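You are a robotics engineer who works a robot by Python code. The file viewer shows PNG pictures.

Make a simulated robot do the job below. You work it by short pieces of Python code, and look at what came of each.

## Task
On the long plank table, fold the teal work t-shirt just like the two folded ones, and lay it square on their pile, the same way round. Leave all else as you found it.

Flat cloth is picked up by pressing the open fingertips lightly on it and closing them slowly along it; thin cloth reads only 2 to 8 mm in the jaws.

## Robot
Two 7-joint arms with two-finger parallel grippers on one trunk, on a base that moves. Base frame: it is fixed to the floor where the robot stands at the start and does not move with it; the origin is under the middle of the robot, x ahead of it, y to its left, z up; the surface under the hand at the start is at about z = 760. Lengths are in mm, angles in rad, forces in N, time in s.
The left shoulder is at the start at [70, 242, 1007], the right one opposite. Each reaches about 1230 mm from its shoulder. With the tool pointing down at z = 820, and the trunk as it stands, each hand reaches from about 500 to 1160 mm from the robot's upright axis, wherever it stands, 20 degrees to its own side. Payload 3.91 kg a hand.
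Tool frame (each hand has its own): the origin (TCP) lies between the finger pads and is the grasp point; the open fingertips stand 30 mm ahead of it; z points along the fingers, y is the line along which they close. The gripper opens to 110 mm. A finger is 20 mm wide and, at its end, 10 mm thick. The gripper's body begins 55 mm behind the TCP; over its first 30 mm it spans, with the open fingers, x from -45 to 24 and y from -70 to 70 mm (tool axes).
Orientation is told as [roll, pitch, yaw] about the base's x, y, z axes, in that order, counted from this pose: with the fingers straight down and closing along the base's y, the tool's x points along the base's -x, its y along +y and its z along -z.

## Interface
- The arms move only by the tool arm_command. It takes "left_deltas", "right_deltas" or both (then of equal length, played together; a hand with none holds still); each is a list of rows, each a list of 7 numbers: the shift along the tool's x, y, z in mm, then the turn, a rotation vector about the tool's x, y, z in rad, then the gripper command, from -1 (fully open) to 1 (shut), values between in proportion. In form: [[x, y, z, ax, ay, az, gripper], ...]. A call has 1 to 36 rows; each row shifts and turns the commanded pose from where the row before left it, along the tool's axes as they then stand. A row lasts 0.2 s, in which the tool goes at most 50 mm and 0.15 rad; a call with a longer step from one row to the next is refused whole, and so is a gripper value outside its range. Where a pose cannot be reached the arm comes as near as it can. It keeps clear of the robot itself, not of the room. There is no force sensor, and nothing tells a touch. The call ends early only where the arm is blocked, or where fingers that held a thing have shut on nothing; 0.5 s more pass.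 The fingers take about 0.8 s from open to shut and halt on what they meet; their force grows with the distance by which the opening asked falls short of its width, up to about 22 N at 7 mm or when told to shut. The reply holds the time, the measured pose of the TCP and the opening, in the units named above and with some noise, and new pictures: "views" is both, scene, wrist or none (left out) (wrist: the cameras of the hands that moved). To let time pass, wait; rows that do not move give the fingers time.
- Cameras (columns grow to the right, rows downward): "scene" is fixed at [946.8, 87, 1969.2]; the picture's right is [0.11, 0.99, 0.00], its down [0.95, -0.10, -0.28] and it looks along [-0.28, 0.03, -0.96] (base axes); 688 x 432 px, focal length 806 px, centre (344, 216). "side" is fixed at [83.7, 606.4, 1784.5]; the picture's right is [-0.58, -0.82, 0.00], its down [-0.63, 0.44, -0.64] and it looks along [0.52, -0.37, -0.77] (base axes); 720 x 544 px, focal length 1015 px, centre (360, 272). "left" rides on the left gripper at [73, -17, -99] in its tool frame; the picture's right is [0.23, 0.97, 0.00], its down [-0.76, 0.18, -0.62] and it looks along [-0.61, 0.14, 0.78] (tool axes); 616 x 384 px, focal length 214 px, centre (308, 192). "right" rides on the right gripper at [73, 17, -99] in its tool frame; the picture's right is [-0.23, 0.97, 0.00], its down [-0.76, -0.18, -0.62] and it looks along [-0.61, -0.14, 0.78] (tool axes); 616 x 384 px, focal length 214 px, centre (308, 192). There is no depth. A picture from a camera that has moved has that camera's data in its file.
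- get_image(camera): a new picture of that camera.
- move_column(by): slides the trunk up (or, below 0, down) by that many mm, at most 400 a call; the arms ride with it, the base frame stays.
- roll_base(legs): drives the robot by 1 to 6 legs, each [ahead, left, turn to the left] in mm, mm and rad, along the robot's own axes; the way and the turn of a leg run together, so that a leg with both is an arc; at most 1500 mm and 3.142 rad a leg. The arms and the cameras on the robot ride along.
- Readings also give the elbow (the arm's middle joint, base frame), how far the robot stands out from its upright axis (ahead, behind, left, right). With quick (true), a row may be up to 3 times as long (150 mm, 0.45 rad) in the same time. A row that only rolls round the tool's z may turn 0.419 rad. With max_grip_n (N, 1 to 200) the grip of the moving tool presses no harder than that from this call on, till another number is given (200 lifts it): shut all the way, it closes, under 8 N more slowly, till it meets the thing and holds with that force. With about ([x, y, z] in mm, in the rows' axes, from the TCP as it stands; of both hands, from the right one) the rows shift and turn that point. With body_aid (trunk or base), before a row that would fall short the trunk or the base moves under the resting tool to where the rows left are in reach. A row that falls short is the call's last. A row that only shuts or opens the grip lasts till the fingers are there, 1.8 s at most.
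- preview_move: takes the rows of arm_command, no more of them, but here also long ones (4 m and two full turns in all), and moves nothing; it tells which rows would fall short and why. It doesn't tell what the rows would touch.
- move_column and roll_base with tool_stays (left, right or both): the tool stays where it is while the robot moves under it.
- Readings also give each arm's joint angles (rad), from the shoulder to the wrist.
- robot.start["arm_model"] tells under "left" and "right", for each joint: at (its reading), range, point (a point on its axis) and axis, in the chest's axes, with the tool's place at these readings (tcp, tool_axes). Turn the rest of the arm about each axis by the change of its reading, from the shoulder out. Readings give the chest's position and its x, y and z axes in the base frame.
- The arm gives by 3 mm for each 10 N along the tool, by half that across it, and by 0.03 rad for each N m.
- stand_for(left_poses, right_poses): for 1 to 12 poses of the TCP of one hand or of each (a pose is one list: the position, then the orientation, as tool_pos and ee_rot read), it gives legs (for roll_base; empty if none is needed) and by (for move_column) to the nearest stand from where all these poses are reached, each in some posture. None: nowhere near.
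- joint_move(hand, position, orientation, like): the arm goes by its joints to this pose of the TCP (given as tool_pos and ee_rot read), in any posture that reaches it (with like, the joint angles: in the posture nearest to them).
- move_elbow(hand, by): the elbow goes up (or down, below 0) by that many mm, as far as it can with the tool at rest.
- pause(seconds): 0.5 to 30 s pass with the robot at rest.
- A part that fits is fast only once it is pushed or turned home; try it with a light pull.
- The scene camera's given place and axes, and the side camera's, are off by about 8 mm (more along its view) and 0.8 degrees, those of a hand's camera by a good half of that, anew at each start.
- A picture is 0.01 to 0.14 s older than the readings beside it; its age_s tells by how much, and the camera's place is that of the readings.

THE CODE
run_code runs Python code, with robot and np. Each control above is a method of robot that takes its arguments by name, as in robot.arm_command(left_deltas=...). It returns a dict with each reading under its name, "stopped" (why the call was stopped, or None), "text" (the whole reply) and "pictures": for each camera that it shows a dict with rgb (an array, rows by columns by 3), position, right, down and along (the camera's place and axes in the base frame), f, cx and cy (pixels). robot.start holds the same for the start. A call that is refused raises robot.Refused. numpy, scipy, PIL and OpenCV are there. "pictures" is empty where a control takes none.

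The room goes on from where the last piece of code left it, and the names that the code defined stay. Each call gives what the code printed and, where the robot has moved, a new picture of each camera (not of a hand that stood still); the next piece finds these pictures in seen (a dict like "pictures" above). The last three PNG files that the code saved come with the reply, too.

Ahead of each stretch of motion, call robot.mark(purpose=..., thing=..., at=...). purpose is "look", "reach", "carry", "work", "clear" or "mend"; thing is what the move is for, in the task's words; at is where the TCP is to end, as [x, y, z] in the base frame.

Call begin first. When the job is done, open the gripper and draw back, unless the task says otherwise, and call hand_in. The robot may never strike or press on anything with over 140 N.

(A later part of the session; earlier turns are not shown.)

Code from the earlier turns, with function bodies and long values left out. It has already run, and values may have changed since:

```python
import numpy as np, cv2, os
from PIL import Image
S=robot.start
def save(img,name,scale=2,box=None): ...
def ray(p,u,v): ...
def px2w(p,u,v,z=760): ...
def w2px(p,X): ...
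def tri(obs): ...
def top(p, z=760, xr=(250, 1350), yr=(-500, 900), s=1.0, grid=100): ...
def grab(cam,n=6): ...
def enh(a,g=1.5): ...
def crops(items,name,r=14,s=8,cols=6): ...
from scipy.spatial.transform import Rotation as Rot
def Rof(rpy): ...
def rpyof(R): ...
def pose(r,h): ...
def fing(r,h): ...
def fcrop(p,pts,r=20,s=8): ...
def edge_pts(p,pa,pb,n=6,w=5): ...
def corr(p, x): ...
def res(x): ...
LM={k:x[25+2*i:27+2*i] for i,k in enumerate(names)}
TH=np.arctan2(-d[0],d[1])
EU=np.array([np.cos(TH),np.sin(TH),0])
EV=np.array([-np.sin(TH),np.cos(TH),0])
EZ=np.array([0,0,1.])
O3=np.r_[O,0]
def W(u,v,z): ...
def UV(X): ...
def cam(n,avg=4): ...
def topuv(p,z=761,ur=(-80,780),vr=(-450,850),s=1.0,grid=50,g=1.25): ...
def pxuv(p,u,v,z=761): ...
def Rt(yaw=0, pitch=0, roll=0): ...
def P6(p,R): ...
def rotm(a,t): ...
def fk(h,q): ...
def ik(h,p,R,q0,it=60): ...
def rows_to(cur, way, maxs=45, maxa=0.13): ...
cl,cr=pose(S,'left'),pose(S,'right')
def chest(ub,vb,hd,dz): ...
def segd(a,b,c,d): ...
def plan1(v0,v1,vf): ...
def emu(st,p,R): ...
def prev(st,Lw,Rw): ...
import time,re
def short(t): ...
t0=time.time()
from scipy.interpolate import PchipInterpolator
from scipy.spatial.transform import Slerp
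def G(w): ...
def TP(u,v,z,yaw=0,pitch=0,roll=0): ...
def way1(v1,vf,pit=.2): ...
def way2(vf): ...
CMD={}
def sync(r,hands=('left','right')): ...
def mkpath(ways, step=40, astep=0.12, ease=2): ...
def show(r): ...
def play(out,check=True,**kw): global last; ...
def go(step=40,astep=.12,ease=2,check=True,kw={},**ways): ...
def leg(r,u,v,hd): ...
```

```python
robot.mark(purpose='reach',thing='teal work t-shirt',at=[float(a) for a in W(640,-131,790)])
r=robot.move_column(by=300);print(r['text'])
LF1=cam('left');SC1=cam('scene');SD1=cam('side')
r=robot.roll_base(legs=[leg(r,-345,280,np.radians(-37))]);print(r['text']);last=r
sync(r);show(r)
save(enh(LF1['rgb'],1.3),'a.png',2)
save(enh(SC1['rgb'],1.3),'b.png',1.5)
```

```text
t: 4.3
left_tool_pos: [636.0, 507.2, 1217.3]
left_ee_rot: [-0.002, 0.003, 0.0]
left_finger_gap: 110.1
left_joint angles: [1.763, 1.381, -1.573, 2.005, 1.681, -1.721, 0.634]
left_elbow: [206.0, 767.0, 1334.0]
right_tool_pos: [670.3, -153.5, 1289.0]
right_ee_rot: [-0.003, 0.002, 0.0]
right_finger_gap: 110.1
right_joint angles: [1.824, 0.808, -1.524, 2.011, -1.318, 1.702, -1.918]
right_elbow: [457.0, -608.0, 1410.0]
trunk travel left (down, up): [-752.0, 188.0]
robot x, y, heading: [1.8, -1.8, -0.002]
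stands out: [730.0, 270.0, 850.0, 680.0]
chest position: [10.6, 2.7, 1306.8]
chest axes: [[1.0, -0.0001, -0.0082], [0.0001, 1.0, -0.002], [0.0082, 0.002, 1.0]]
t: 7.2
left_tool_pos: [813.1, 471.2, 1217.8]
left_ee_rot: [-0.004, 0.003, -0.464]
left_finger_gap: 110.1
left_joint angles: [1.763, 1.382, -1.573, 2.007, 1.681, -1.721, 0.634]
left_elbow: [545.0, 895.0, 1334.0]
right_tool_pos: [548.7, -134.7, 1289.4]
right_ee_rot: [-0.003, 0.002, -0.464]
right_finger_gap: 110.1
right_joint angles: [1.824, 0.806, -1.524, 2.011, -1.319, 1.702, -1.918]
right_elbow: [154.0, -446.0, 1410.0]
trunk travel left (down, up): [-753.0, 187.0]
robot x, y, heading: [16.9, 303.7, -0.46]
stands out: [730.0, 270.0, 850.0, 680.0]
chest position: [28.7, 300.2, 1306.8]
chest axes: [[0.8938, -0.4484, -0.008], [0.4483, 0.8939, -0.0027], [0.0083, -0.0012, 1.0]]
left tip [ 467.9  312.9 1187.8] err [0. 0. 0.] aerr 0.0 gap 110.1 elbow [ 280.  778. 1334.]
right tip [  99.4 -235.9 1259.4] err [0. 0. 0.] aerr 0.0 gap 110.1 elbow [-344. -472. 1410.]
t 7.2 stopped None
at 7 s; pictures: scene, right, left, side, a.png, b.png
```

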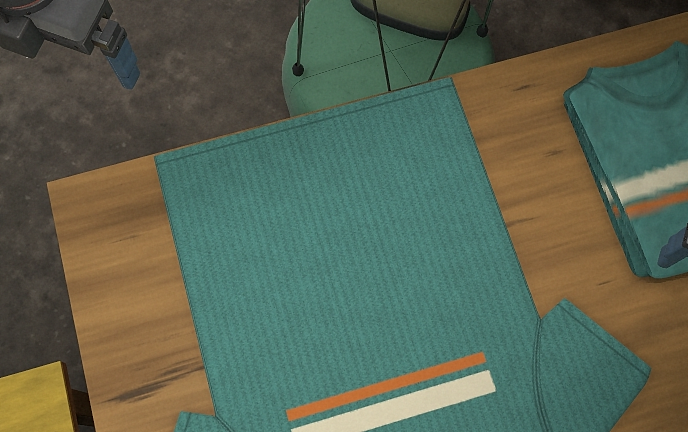

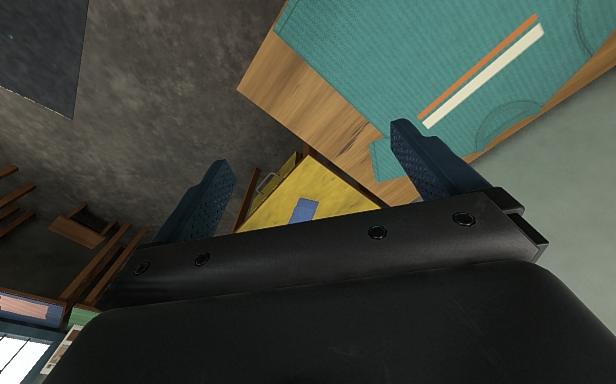

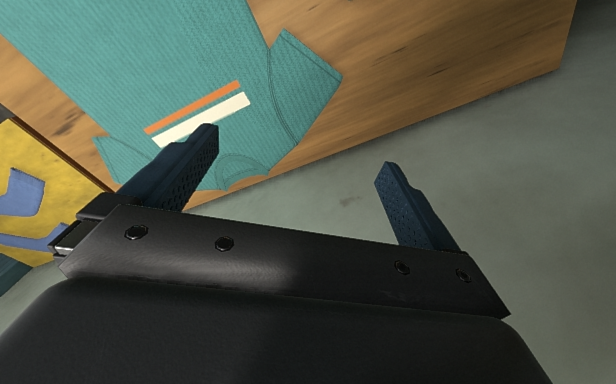

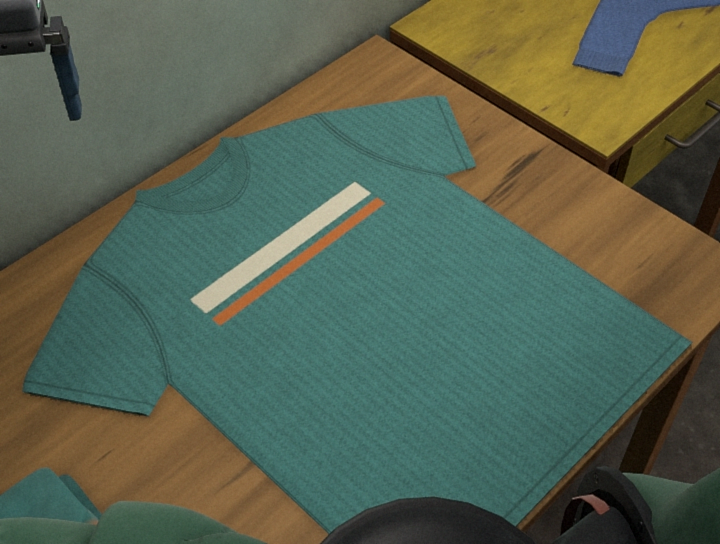

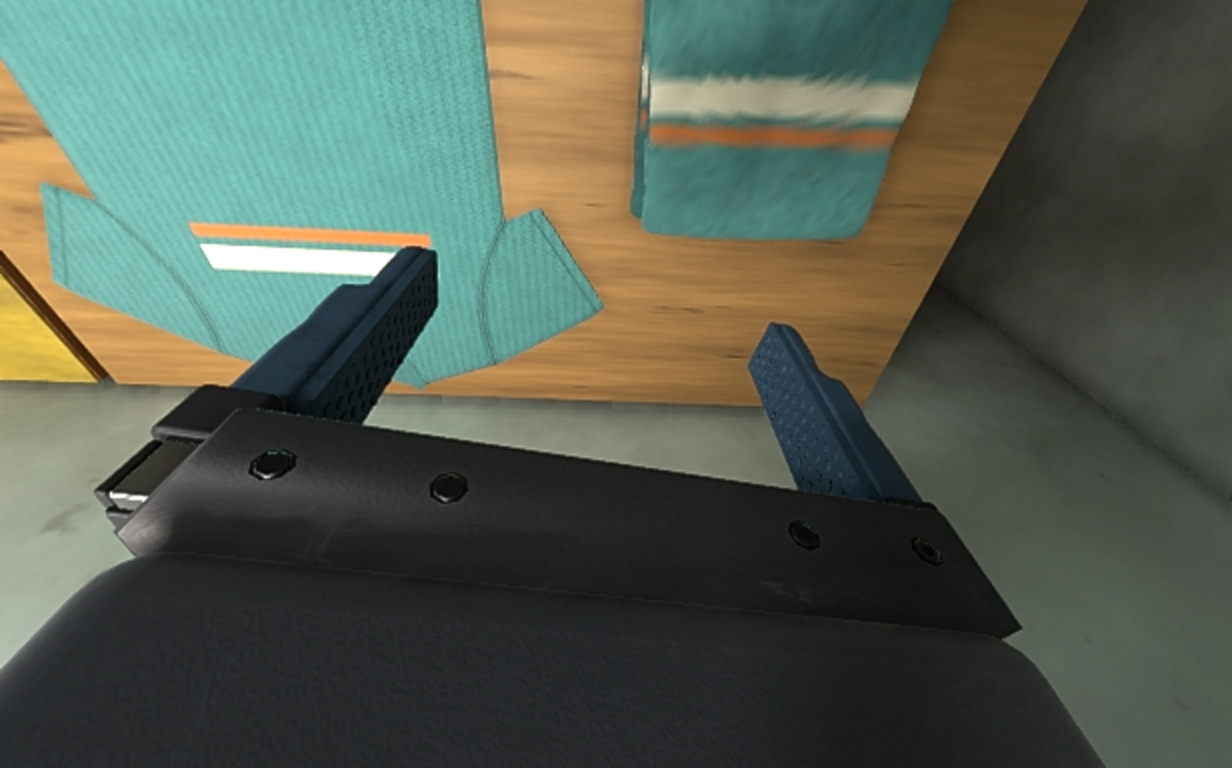

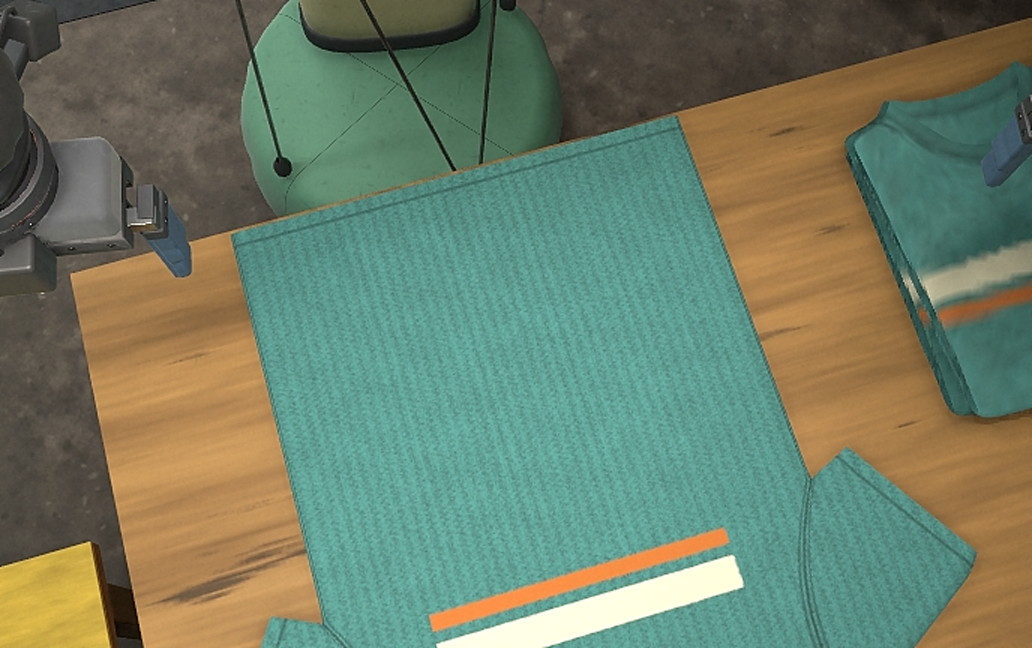

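```python
LF2=cam('left');RT2=cam('right');SC2=cam('scene');SD2=cam('side')
X,e=tri([(LF1,32,259),(LF2,350,201.5)]);print('wall stain',UV(X),e)
it=[]
for nm,p in(('L1',LF1),('L2',LF2),('R2',RT2)):
    for k in('cufLl','cufLu','pitL','oLn','wLf','oRn','cufRl','cufRu','hemR','colL'):
        uv,z=w2px(p,np.r_[LM[k],761])
        if z>0 and 5<uv[0]<610 and 3<uv[1]<380: it.append((nm+k,p,*uv))
crops(it,'a.png',r=10,s=8,cols=8)
Image.fromarray(np.hstack([topuv(SC2,797,(0,450),(380,720),2),topuv(LF1,797,(0,450),(380,720),2)])).save('b.png')
```

```text
wall stain [ 316.46057269  334.73120794 1324.60451877] [array([ 48.6, 278.5]), array([128.6, 198. ])]
at 7 s; pictures: a.png, b.png
```

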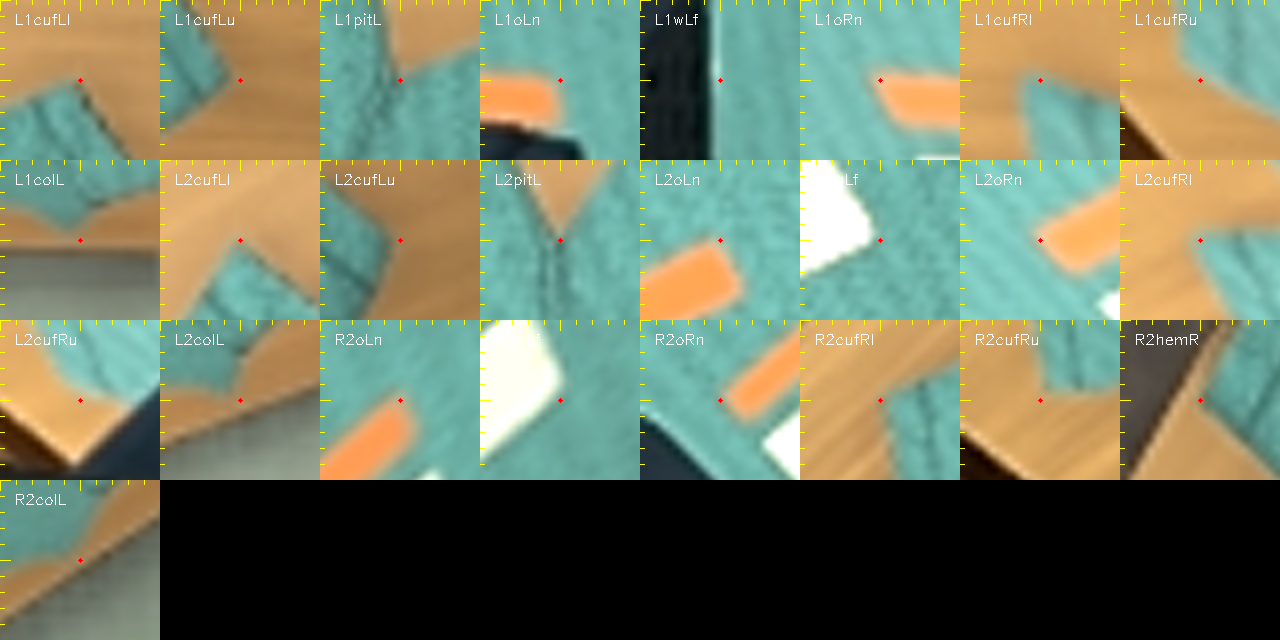

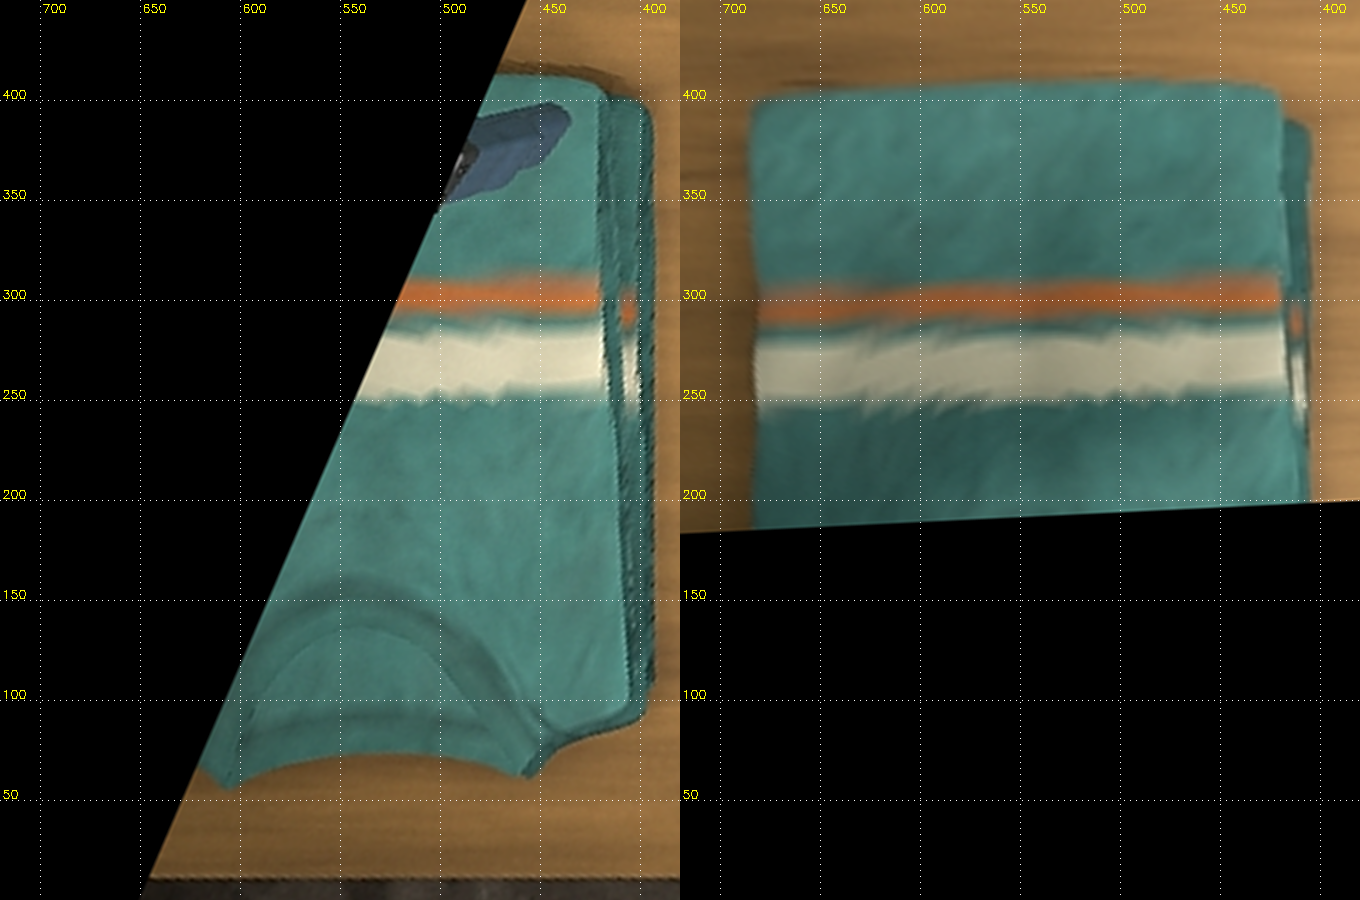

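```python
def wall(p,u0,s=.6):
    vs=900-np.arange(int(1600*s))/s;zs=1300-np.arange(int(600*s))/s
    Z,V=np.meshgrid(zs,vs,indexing='ij');Wd=O3+u0*EU+V[...,None]*EV+Z[...,None]*EZ
    uv,zc=w2px(p,Wd);uv=uv-.5;uv[zc<1]=-10
    im=cv2.remap(p['rgb'],uv[...,0].astype(np.float32),uv[...,1].astype(np.float32),cv2.INTER_CUBIC).astype(float)
    g=im.mean(2);g=cv2.GaussianBlur(g,(0,0),1.5);g=(g/np.maximum(cv2.GaussianBlur(g,(0,0),20),1)-1)*900+128
    return np.clip(g,0,255).astype(np.uint8)
Image.fromarray(np.vstack([np.hstack([wall(LF1,730),wall(LF2,730)]),np.hstack([wall(RT2,730),wall(SD2,730)])])).save('a.png')
```

```text
at 7 s; pictures: a.png
```

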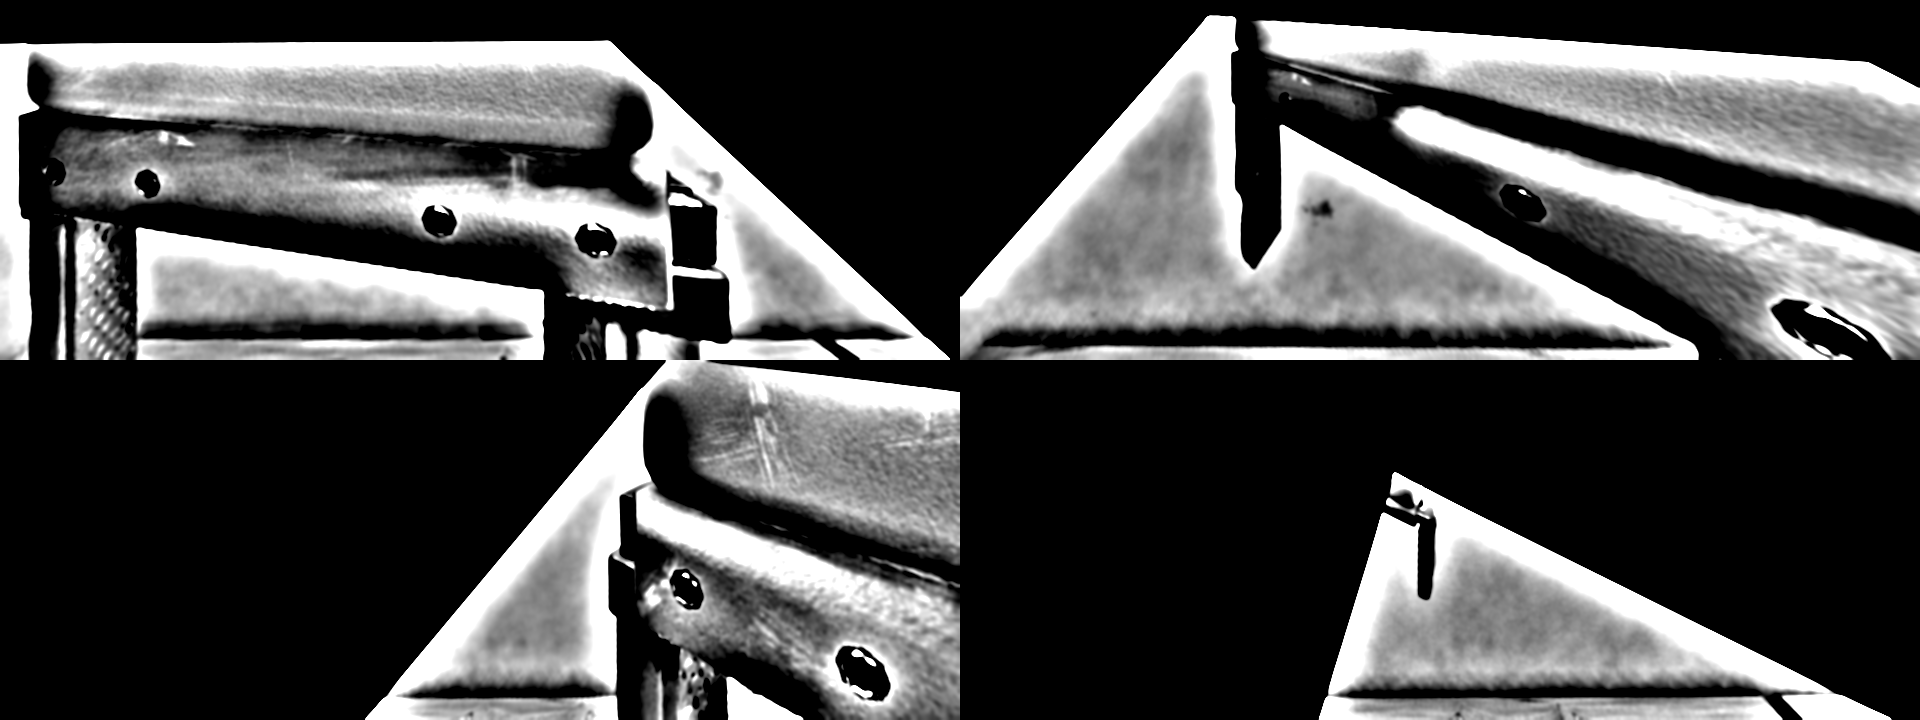

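```python
print('room corner',pxuv(LF1,470,143,0))
robot.mark(purpose='reach',thing='teal work t-shirt',at=[float(a) for a in W(640,-131,790)])
g=G(70)
r=go(left=[(*TP(615,-95,900,pitch=.08,yaw=-.1),g),(*TP(640,-131,772,pitch=.04),g)],
     right=[(*TP(25,-140,900,yaw=-.1),g),(*TP(18,-131,772),g)],step=45)
```

```text
room corner [ 811.6 1490.1    0. ]
left tip [ 639.8 -132.1  771.1] err [-0.2 -1.1 -0.9] aerr 0.005 gap 69.0 elbow [ 348.  261. 1161.]
right tip [  16.4 -132.   772.6] err [-1.5 -1.1  0.6] aerr 0.004 gap 69.0 elbow [-321. -461. 1172.]
t 12.0 stopped None
at 12 s; pictures: scene, right, left, side
```

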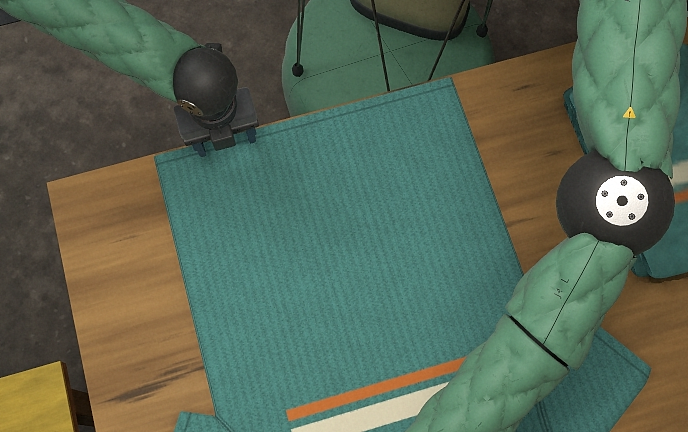

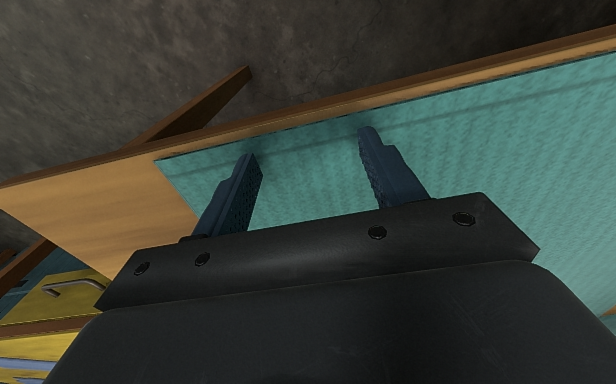

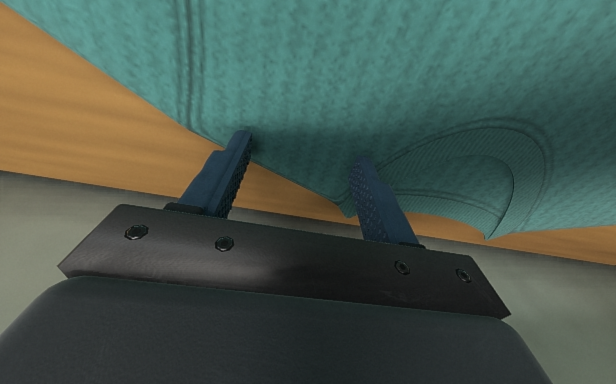

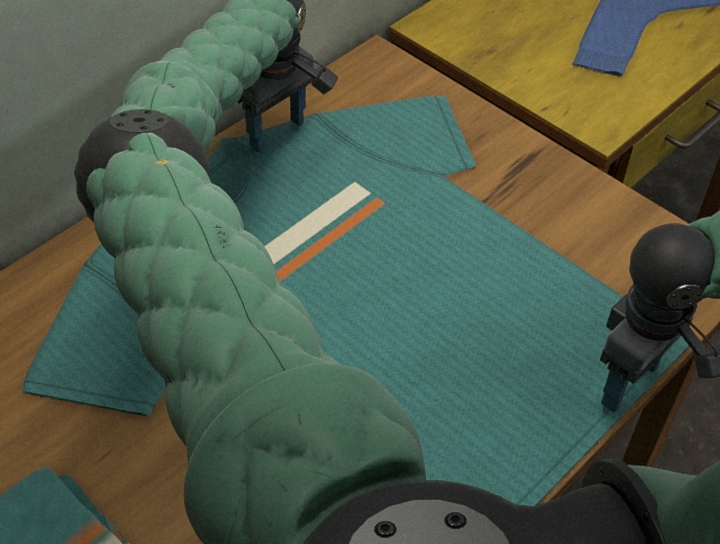

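```python
r=go(left=[(*TP(640,-130,756,pitch=.02),g)],right=[(*TP(19,-130,756),g)],step=8,ease=1)
save(enh(cam('right')['rgb'],1.6),'a.png',4,(140,60,480,260))
save(enh(cam('left')['rgb'],1.6),'b.png',4,(140,60,480,260))
```

```text
left tip [ 639.7 -131.2  761.3] err [-0.4 -1.4  5.3] aerr 0.007 gap 69.0 elbow [ 341.  251. 1152.]
right tip [  17.1 -131.6  762.3] err [-1.9 -1.6  6.3] aerr 0.002 gap 69.0 elbow [-319. -458. 1166.]
t 13.0 stopped None
at 13 s; pictures: scene, right, left, side, a.png, b.png
```

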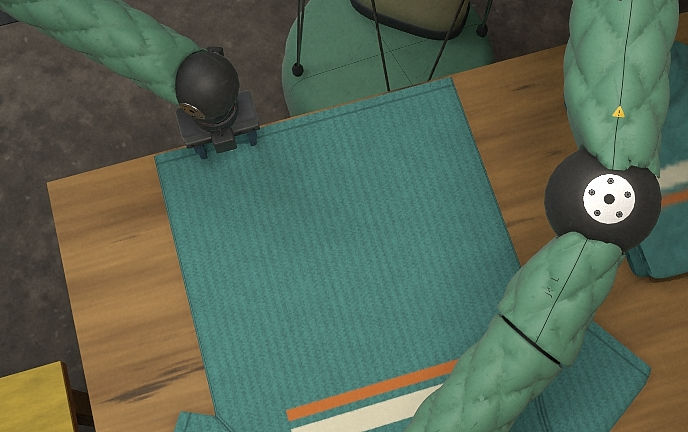

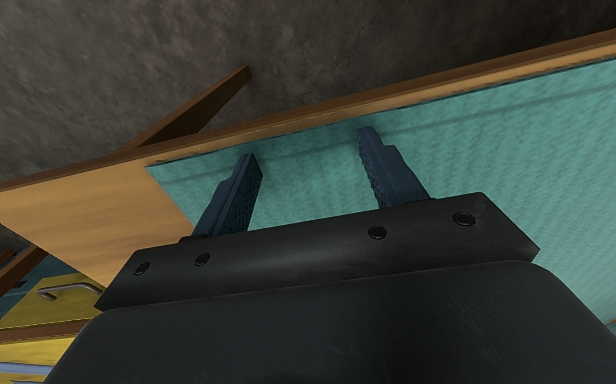

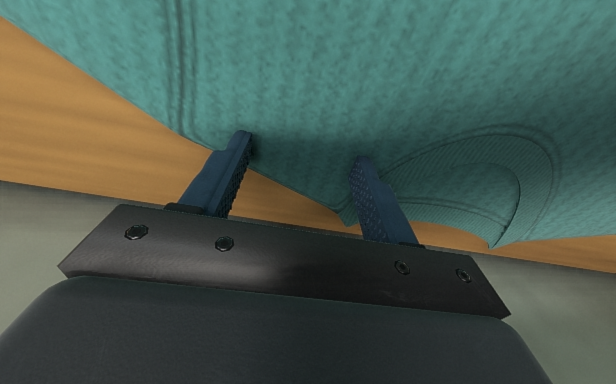

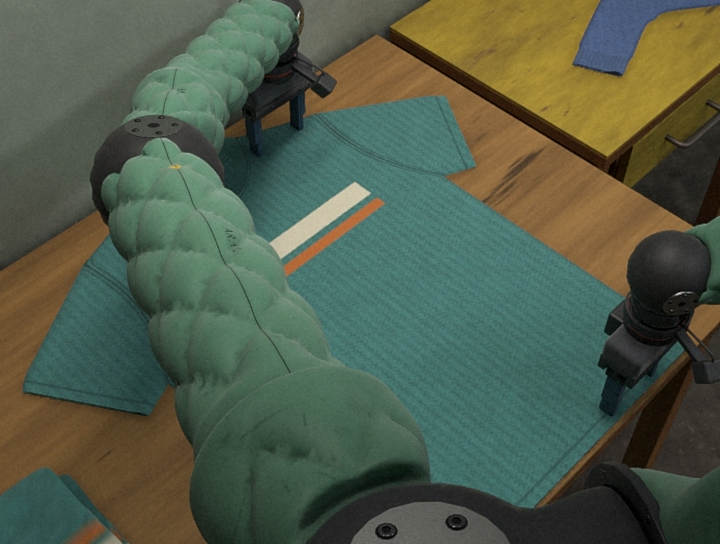

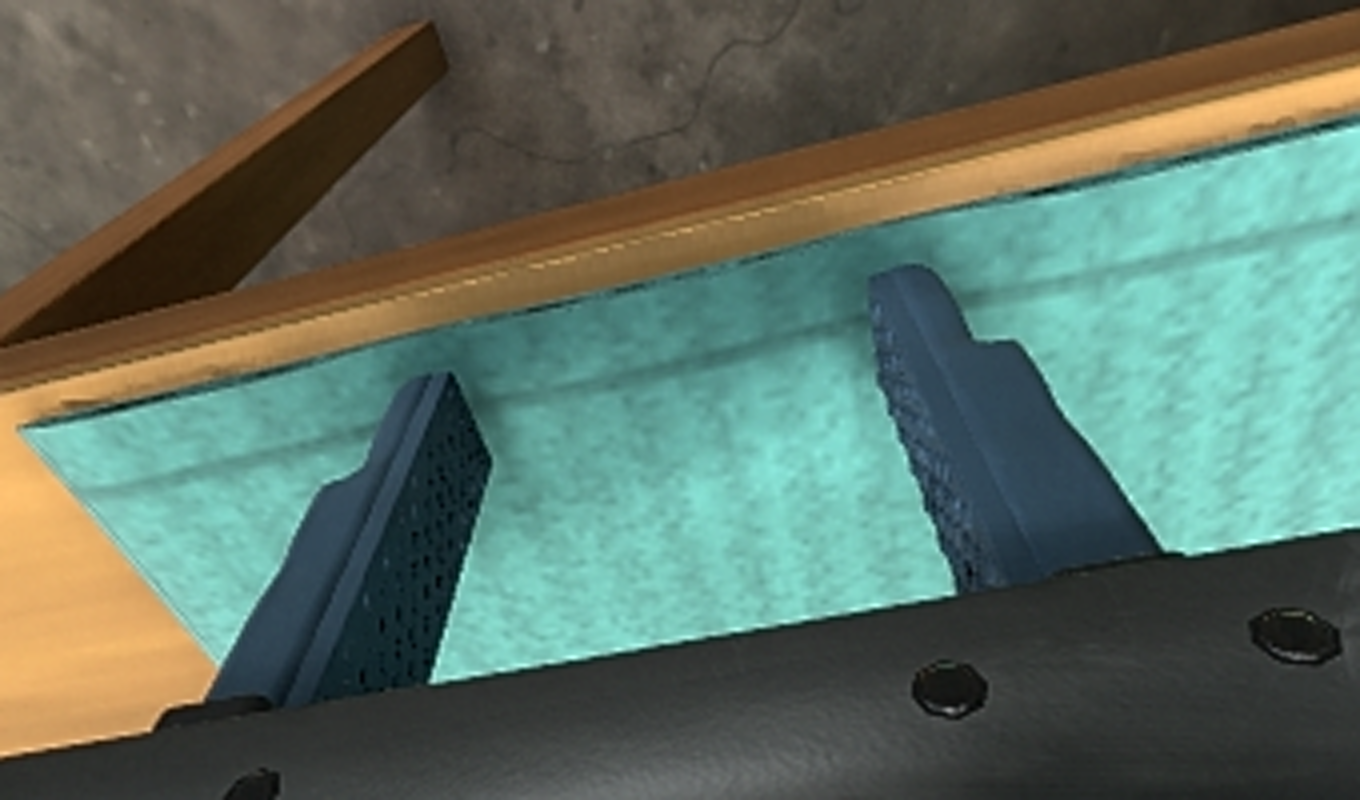

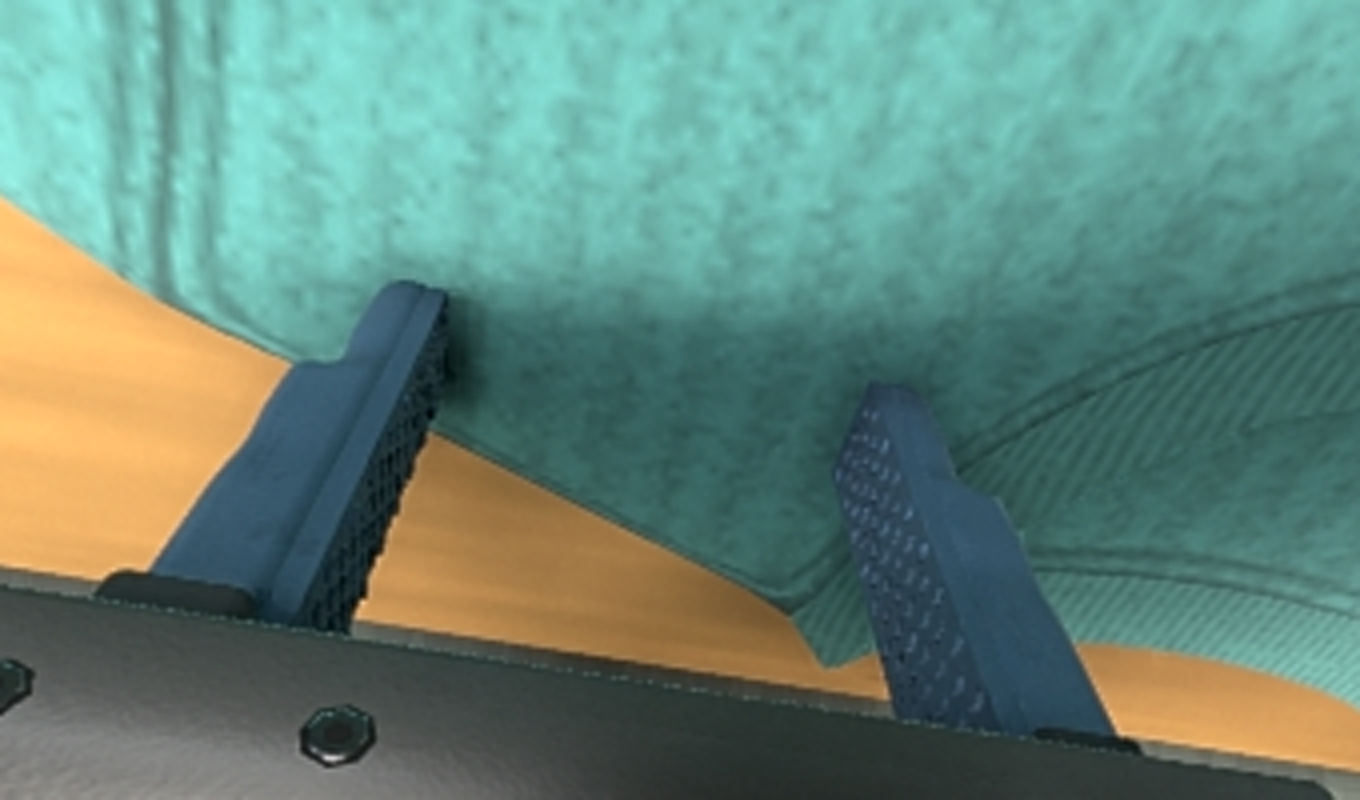

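```python
def closerows(h,w0,dz=0,step=6,shift=None):
    p,R,_=CMD[h];ws=list(np.arange(w0-step,11,-step))+[0,0,0];out=[]
    for i,w in enumerate(ws):
        q=p+EZ*dz*min(1,(i+1)/2)
        if shift is not None: q=q+shift*(w0-w)/w0
        out.append((q,R,G(w)))
    return out
r=play({'left':closerows('left',70,2.5),'right':closerows('right',70,2.5)})
save(enh(cam('right')['rgb'],1.6),'a.png',4,(140,60,480,260))
save(enh(cam('left')['rgb'],1.6),'b.png',4,(140,60,480,260))
```

```text
left tip [ 639.7 -131.3  761.4] err [-0.3 -1.4  2.9] aerr 0.006 gap 6.9 elbow [ 341.  251. 1152.]
right tip [  18.2 -131.1  762.5] err [-0.8 -1.1  4. ] aerr 0.004 gap 8.1 elbow [-319. -458. 1166.]
t 21.0 stopped None
at 21 s; pictures: scene, right, left, side, a.png, b.png
```

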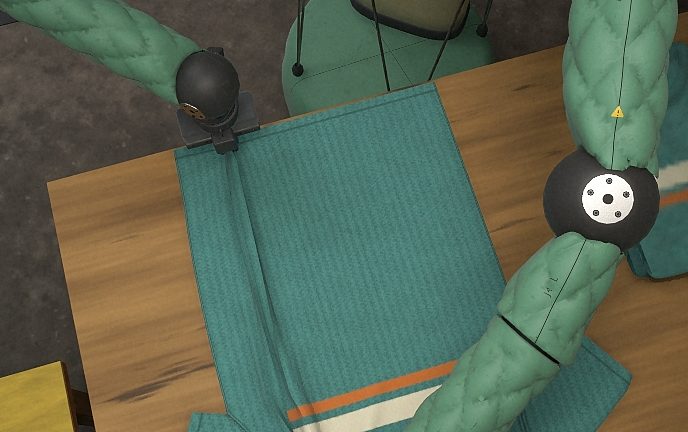

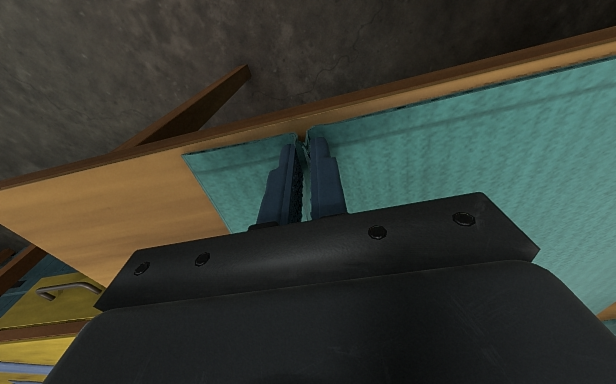

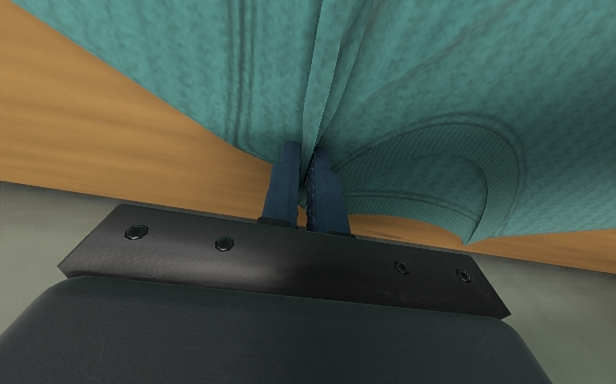

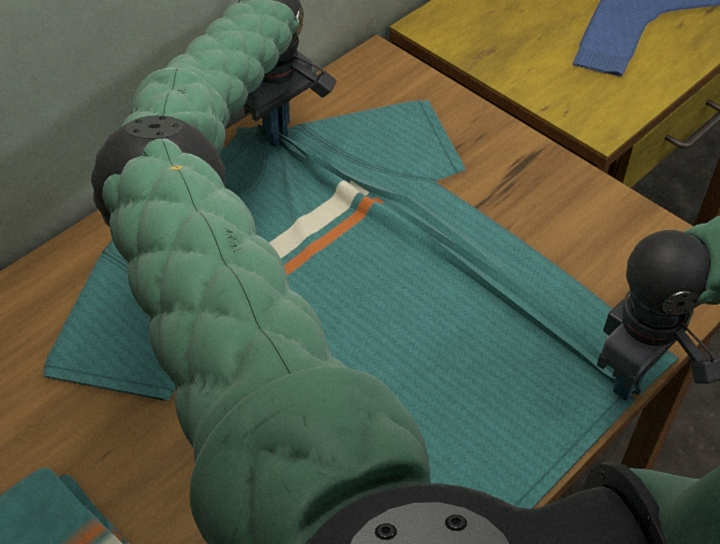

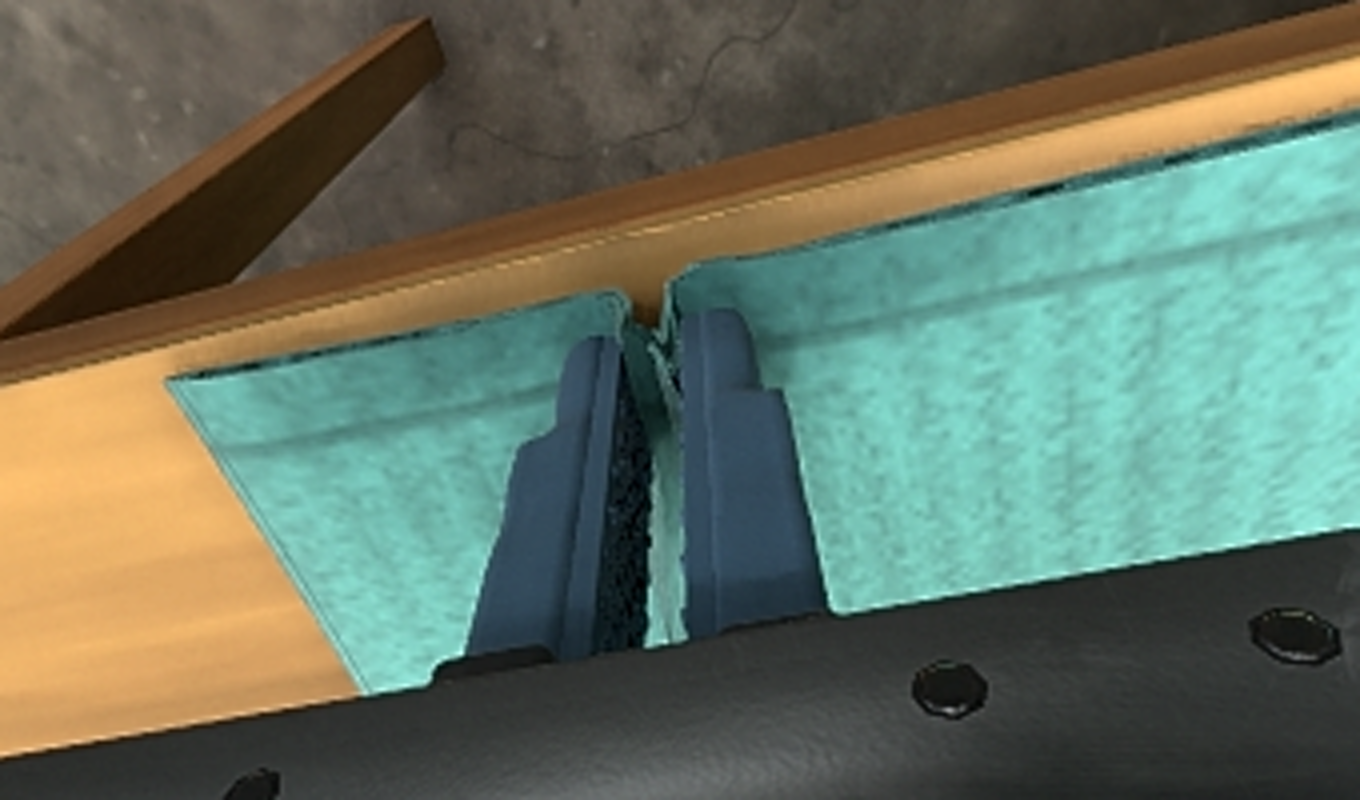

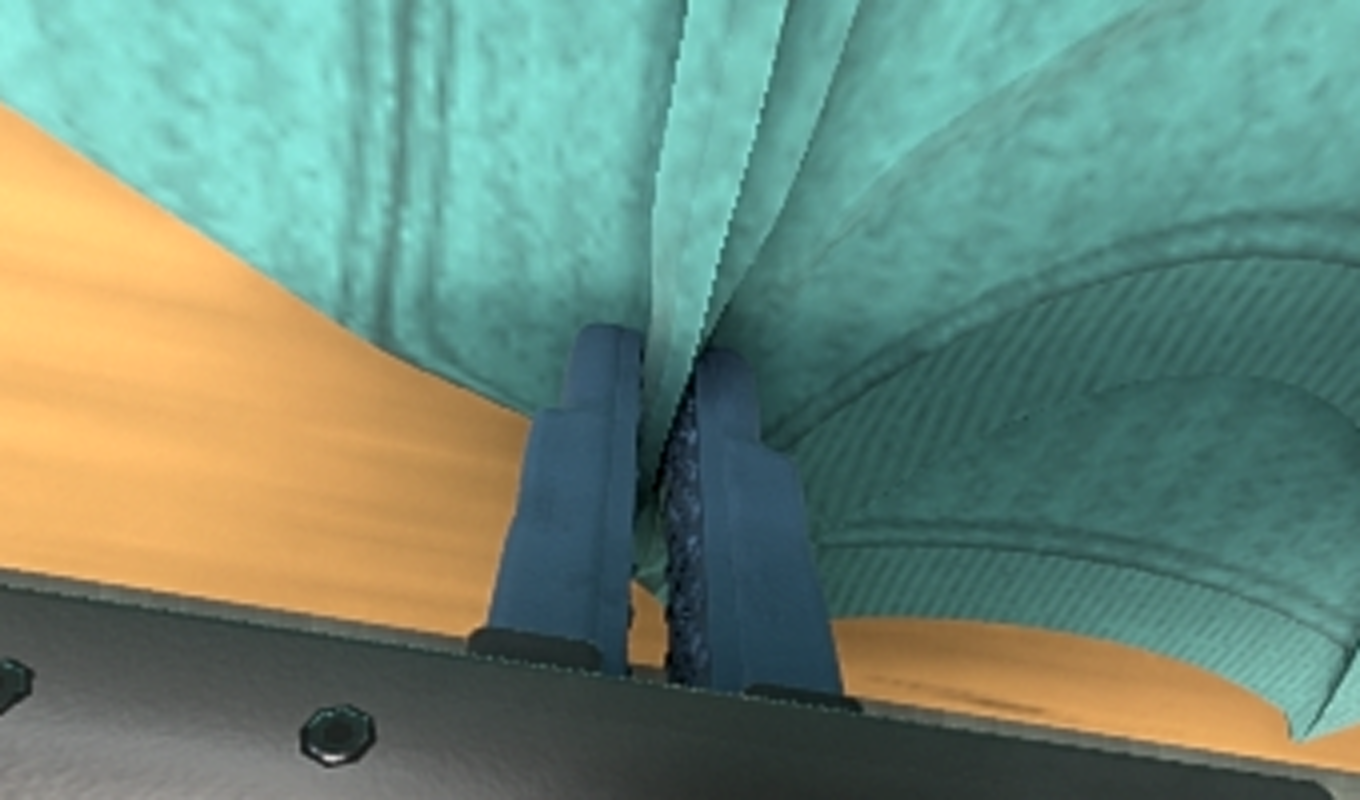

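```python
def GP(u,v,z,yaw=0,pitch=0,roll=0,d=15):
    R=Rt(yaw,pitch,roll); return W(u,v,z)-d*R[:,2],R     # pose from the grip point, 15 mm above the fingertips
Lw=[(*GP(641,-131,880,pitch=.02),1),(*GP(642,-150,1040,pitch=.04),1),(*GP(643,-235,1225,pitch=.09,roll=-.05),1),(*GP(643,-275,1305,pitch=.12,roll=-.1),1)]
Rw=[(*GP(19,-131,880),1),(*GP(19,-150,1040),1),(*GP(19,-235,1225,roll=-.05),1),(*GP(19,-275,1305,roll=-.1),1)]
robot.mark(purpose='work',thing='teal work t-shirt',at=[float(a) for a in Lw[-1][0]])
r=go(left=Lw,right=Rw,step=32,ease=3)
```

```text
PREVIEW left hand would fall short: row 20, 21 (row 20: the arm is stretched; short by 8.0 mm and 0.0 rad; the last pose is in reach with the trunk moved by 50.0 mm; with body_aid the robot looks for a place from which the rows are in reach)
at 21 s; pictures: scene, side
```

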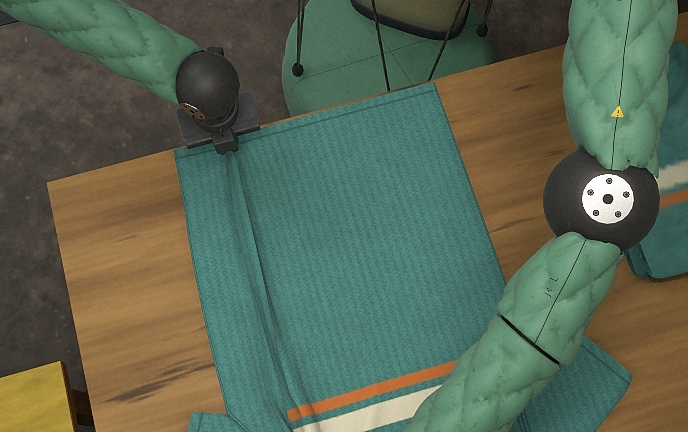

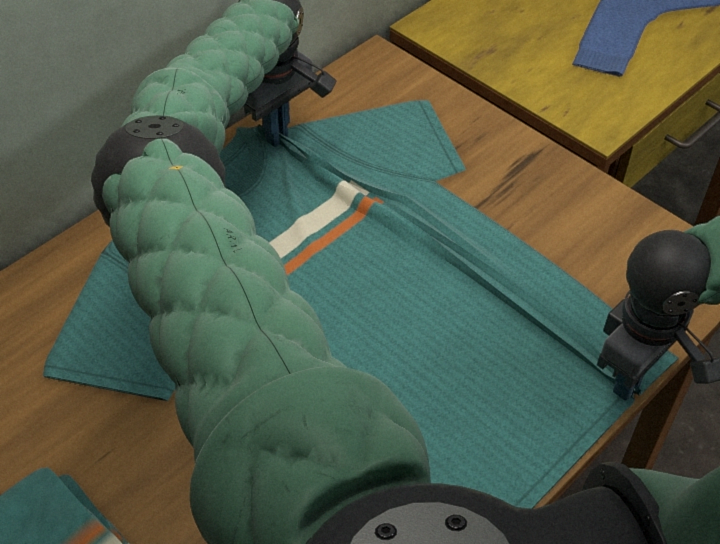

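```python
Lw=[(*GP(641,-131,880,pitch=.02),1),(*GP(642,-150,1040,pitch=.05,roll=-.04),1),(*GP(643,-230,1225,pitch=.12,roll=-.16),1),(*GP(643,-268,1305,pitch=.16,roll=-.24),1)]
Rw=[(*GP(19,-131,880),1),(*GP(19,-150,1040,roll=-.04),1),(*GP(19,-230,1225,roll=-.16),1),(*GP(19,-268,1305,roll=-.24),1)]
robot.mark(purpose='work',thing='teal work t-shirt',at=[float(a) for a in Lw[-1][0]])
r=go(left=Lw,right=Rw,step=32,ease=3)
```

```text
left tip [ 643.1 -275.  1289.1] err [-2.4 -3.7 -1.5] aerr 0.007 gap 6.3 elbow [ 333.  200. 1409.]
right tip [  16.7 -272.6 1290.7] err [-2.3 -1.1  0.2] aerr 0.004 gap 7.8 elbow [-413. -473. 1436.]
t 26.4 stopped None
at 26 s; pictures: scene, right, left, side
```

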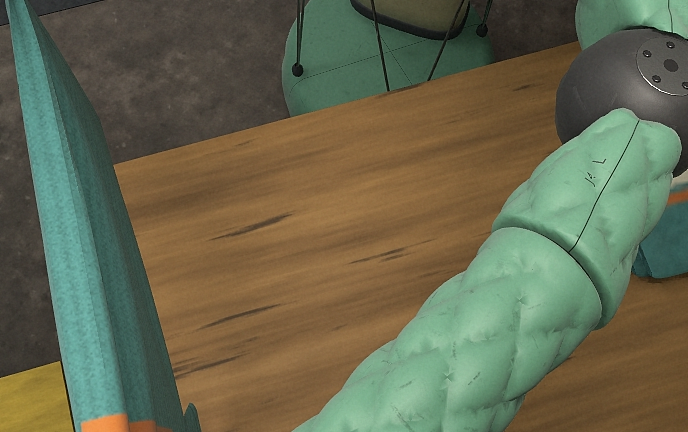

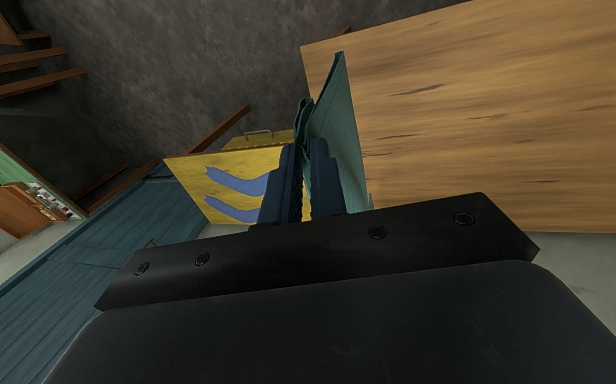

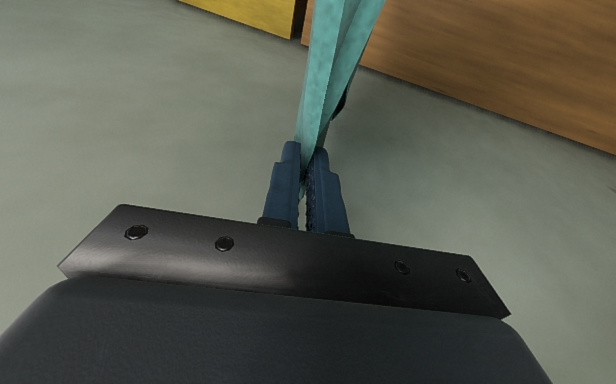

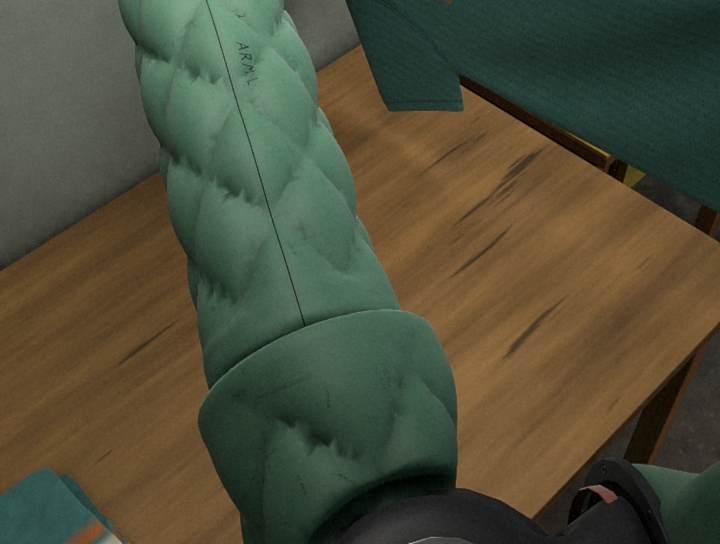

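```python
SD3=cam('side');SC3=cam('scene');RT3=cam('right')
def pxplane(p,u,v,v0):
    o,d=ray(p,u,v);t=(v0-(o-O3)@EV)/(d@EV);return np.round(UV(o+t*d),1)
for v0 in(-260,-275,-290): print(v0,pxplane(SD3,388,111,v0),pxplane(SD3,463,111,v0),pxplane(SD3,459,75,v0))
X,e=tri([(SD3,463,111),(SC3,191,403)]);print('cuff low',UV(X),e)
save(enh(RT3['rgb'],1.8),'a.png',5,(240,30,420,230))
save(enh(SD3['rgb'],1.8),'b.png',3,(320,0,720,230))
```

```text
-260 [ 538.4 -260.   799.7] [ 402.6 -260.   883.9] [ 415.5 -260.   937.5]
-275 [ 552.1 -275.   782. ] [ 413.9 -275.   867.7] [ 427.  -275.   922.2]
-290 [ 565.8 -290.   764.3] [ 425.1 -290.   851.4] [ 438.4 -290.   906.9]
cuff low [ 402.23231122 -259.36310578  884.48084936] [array([-0., -0.]), array([-0. , -0.1])]
at 27 s; pictures: a.png, b.png
```

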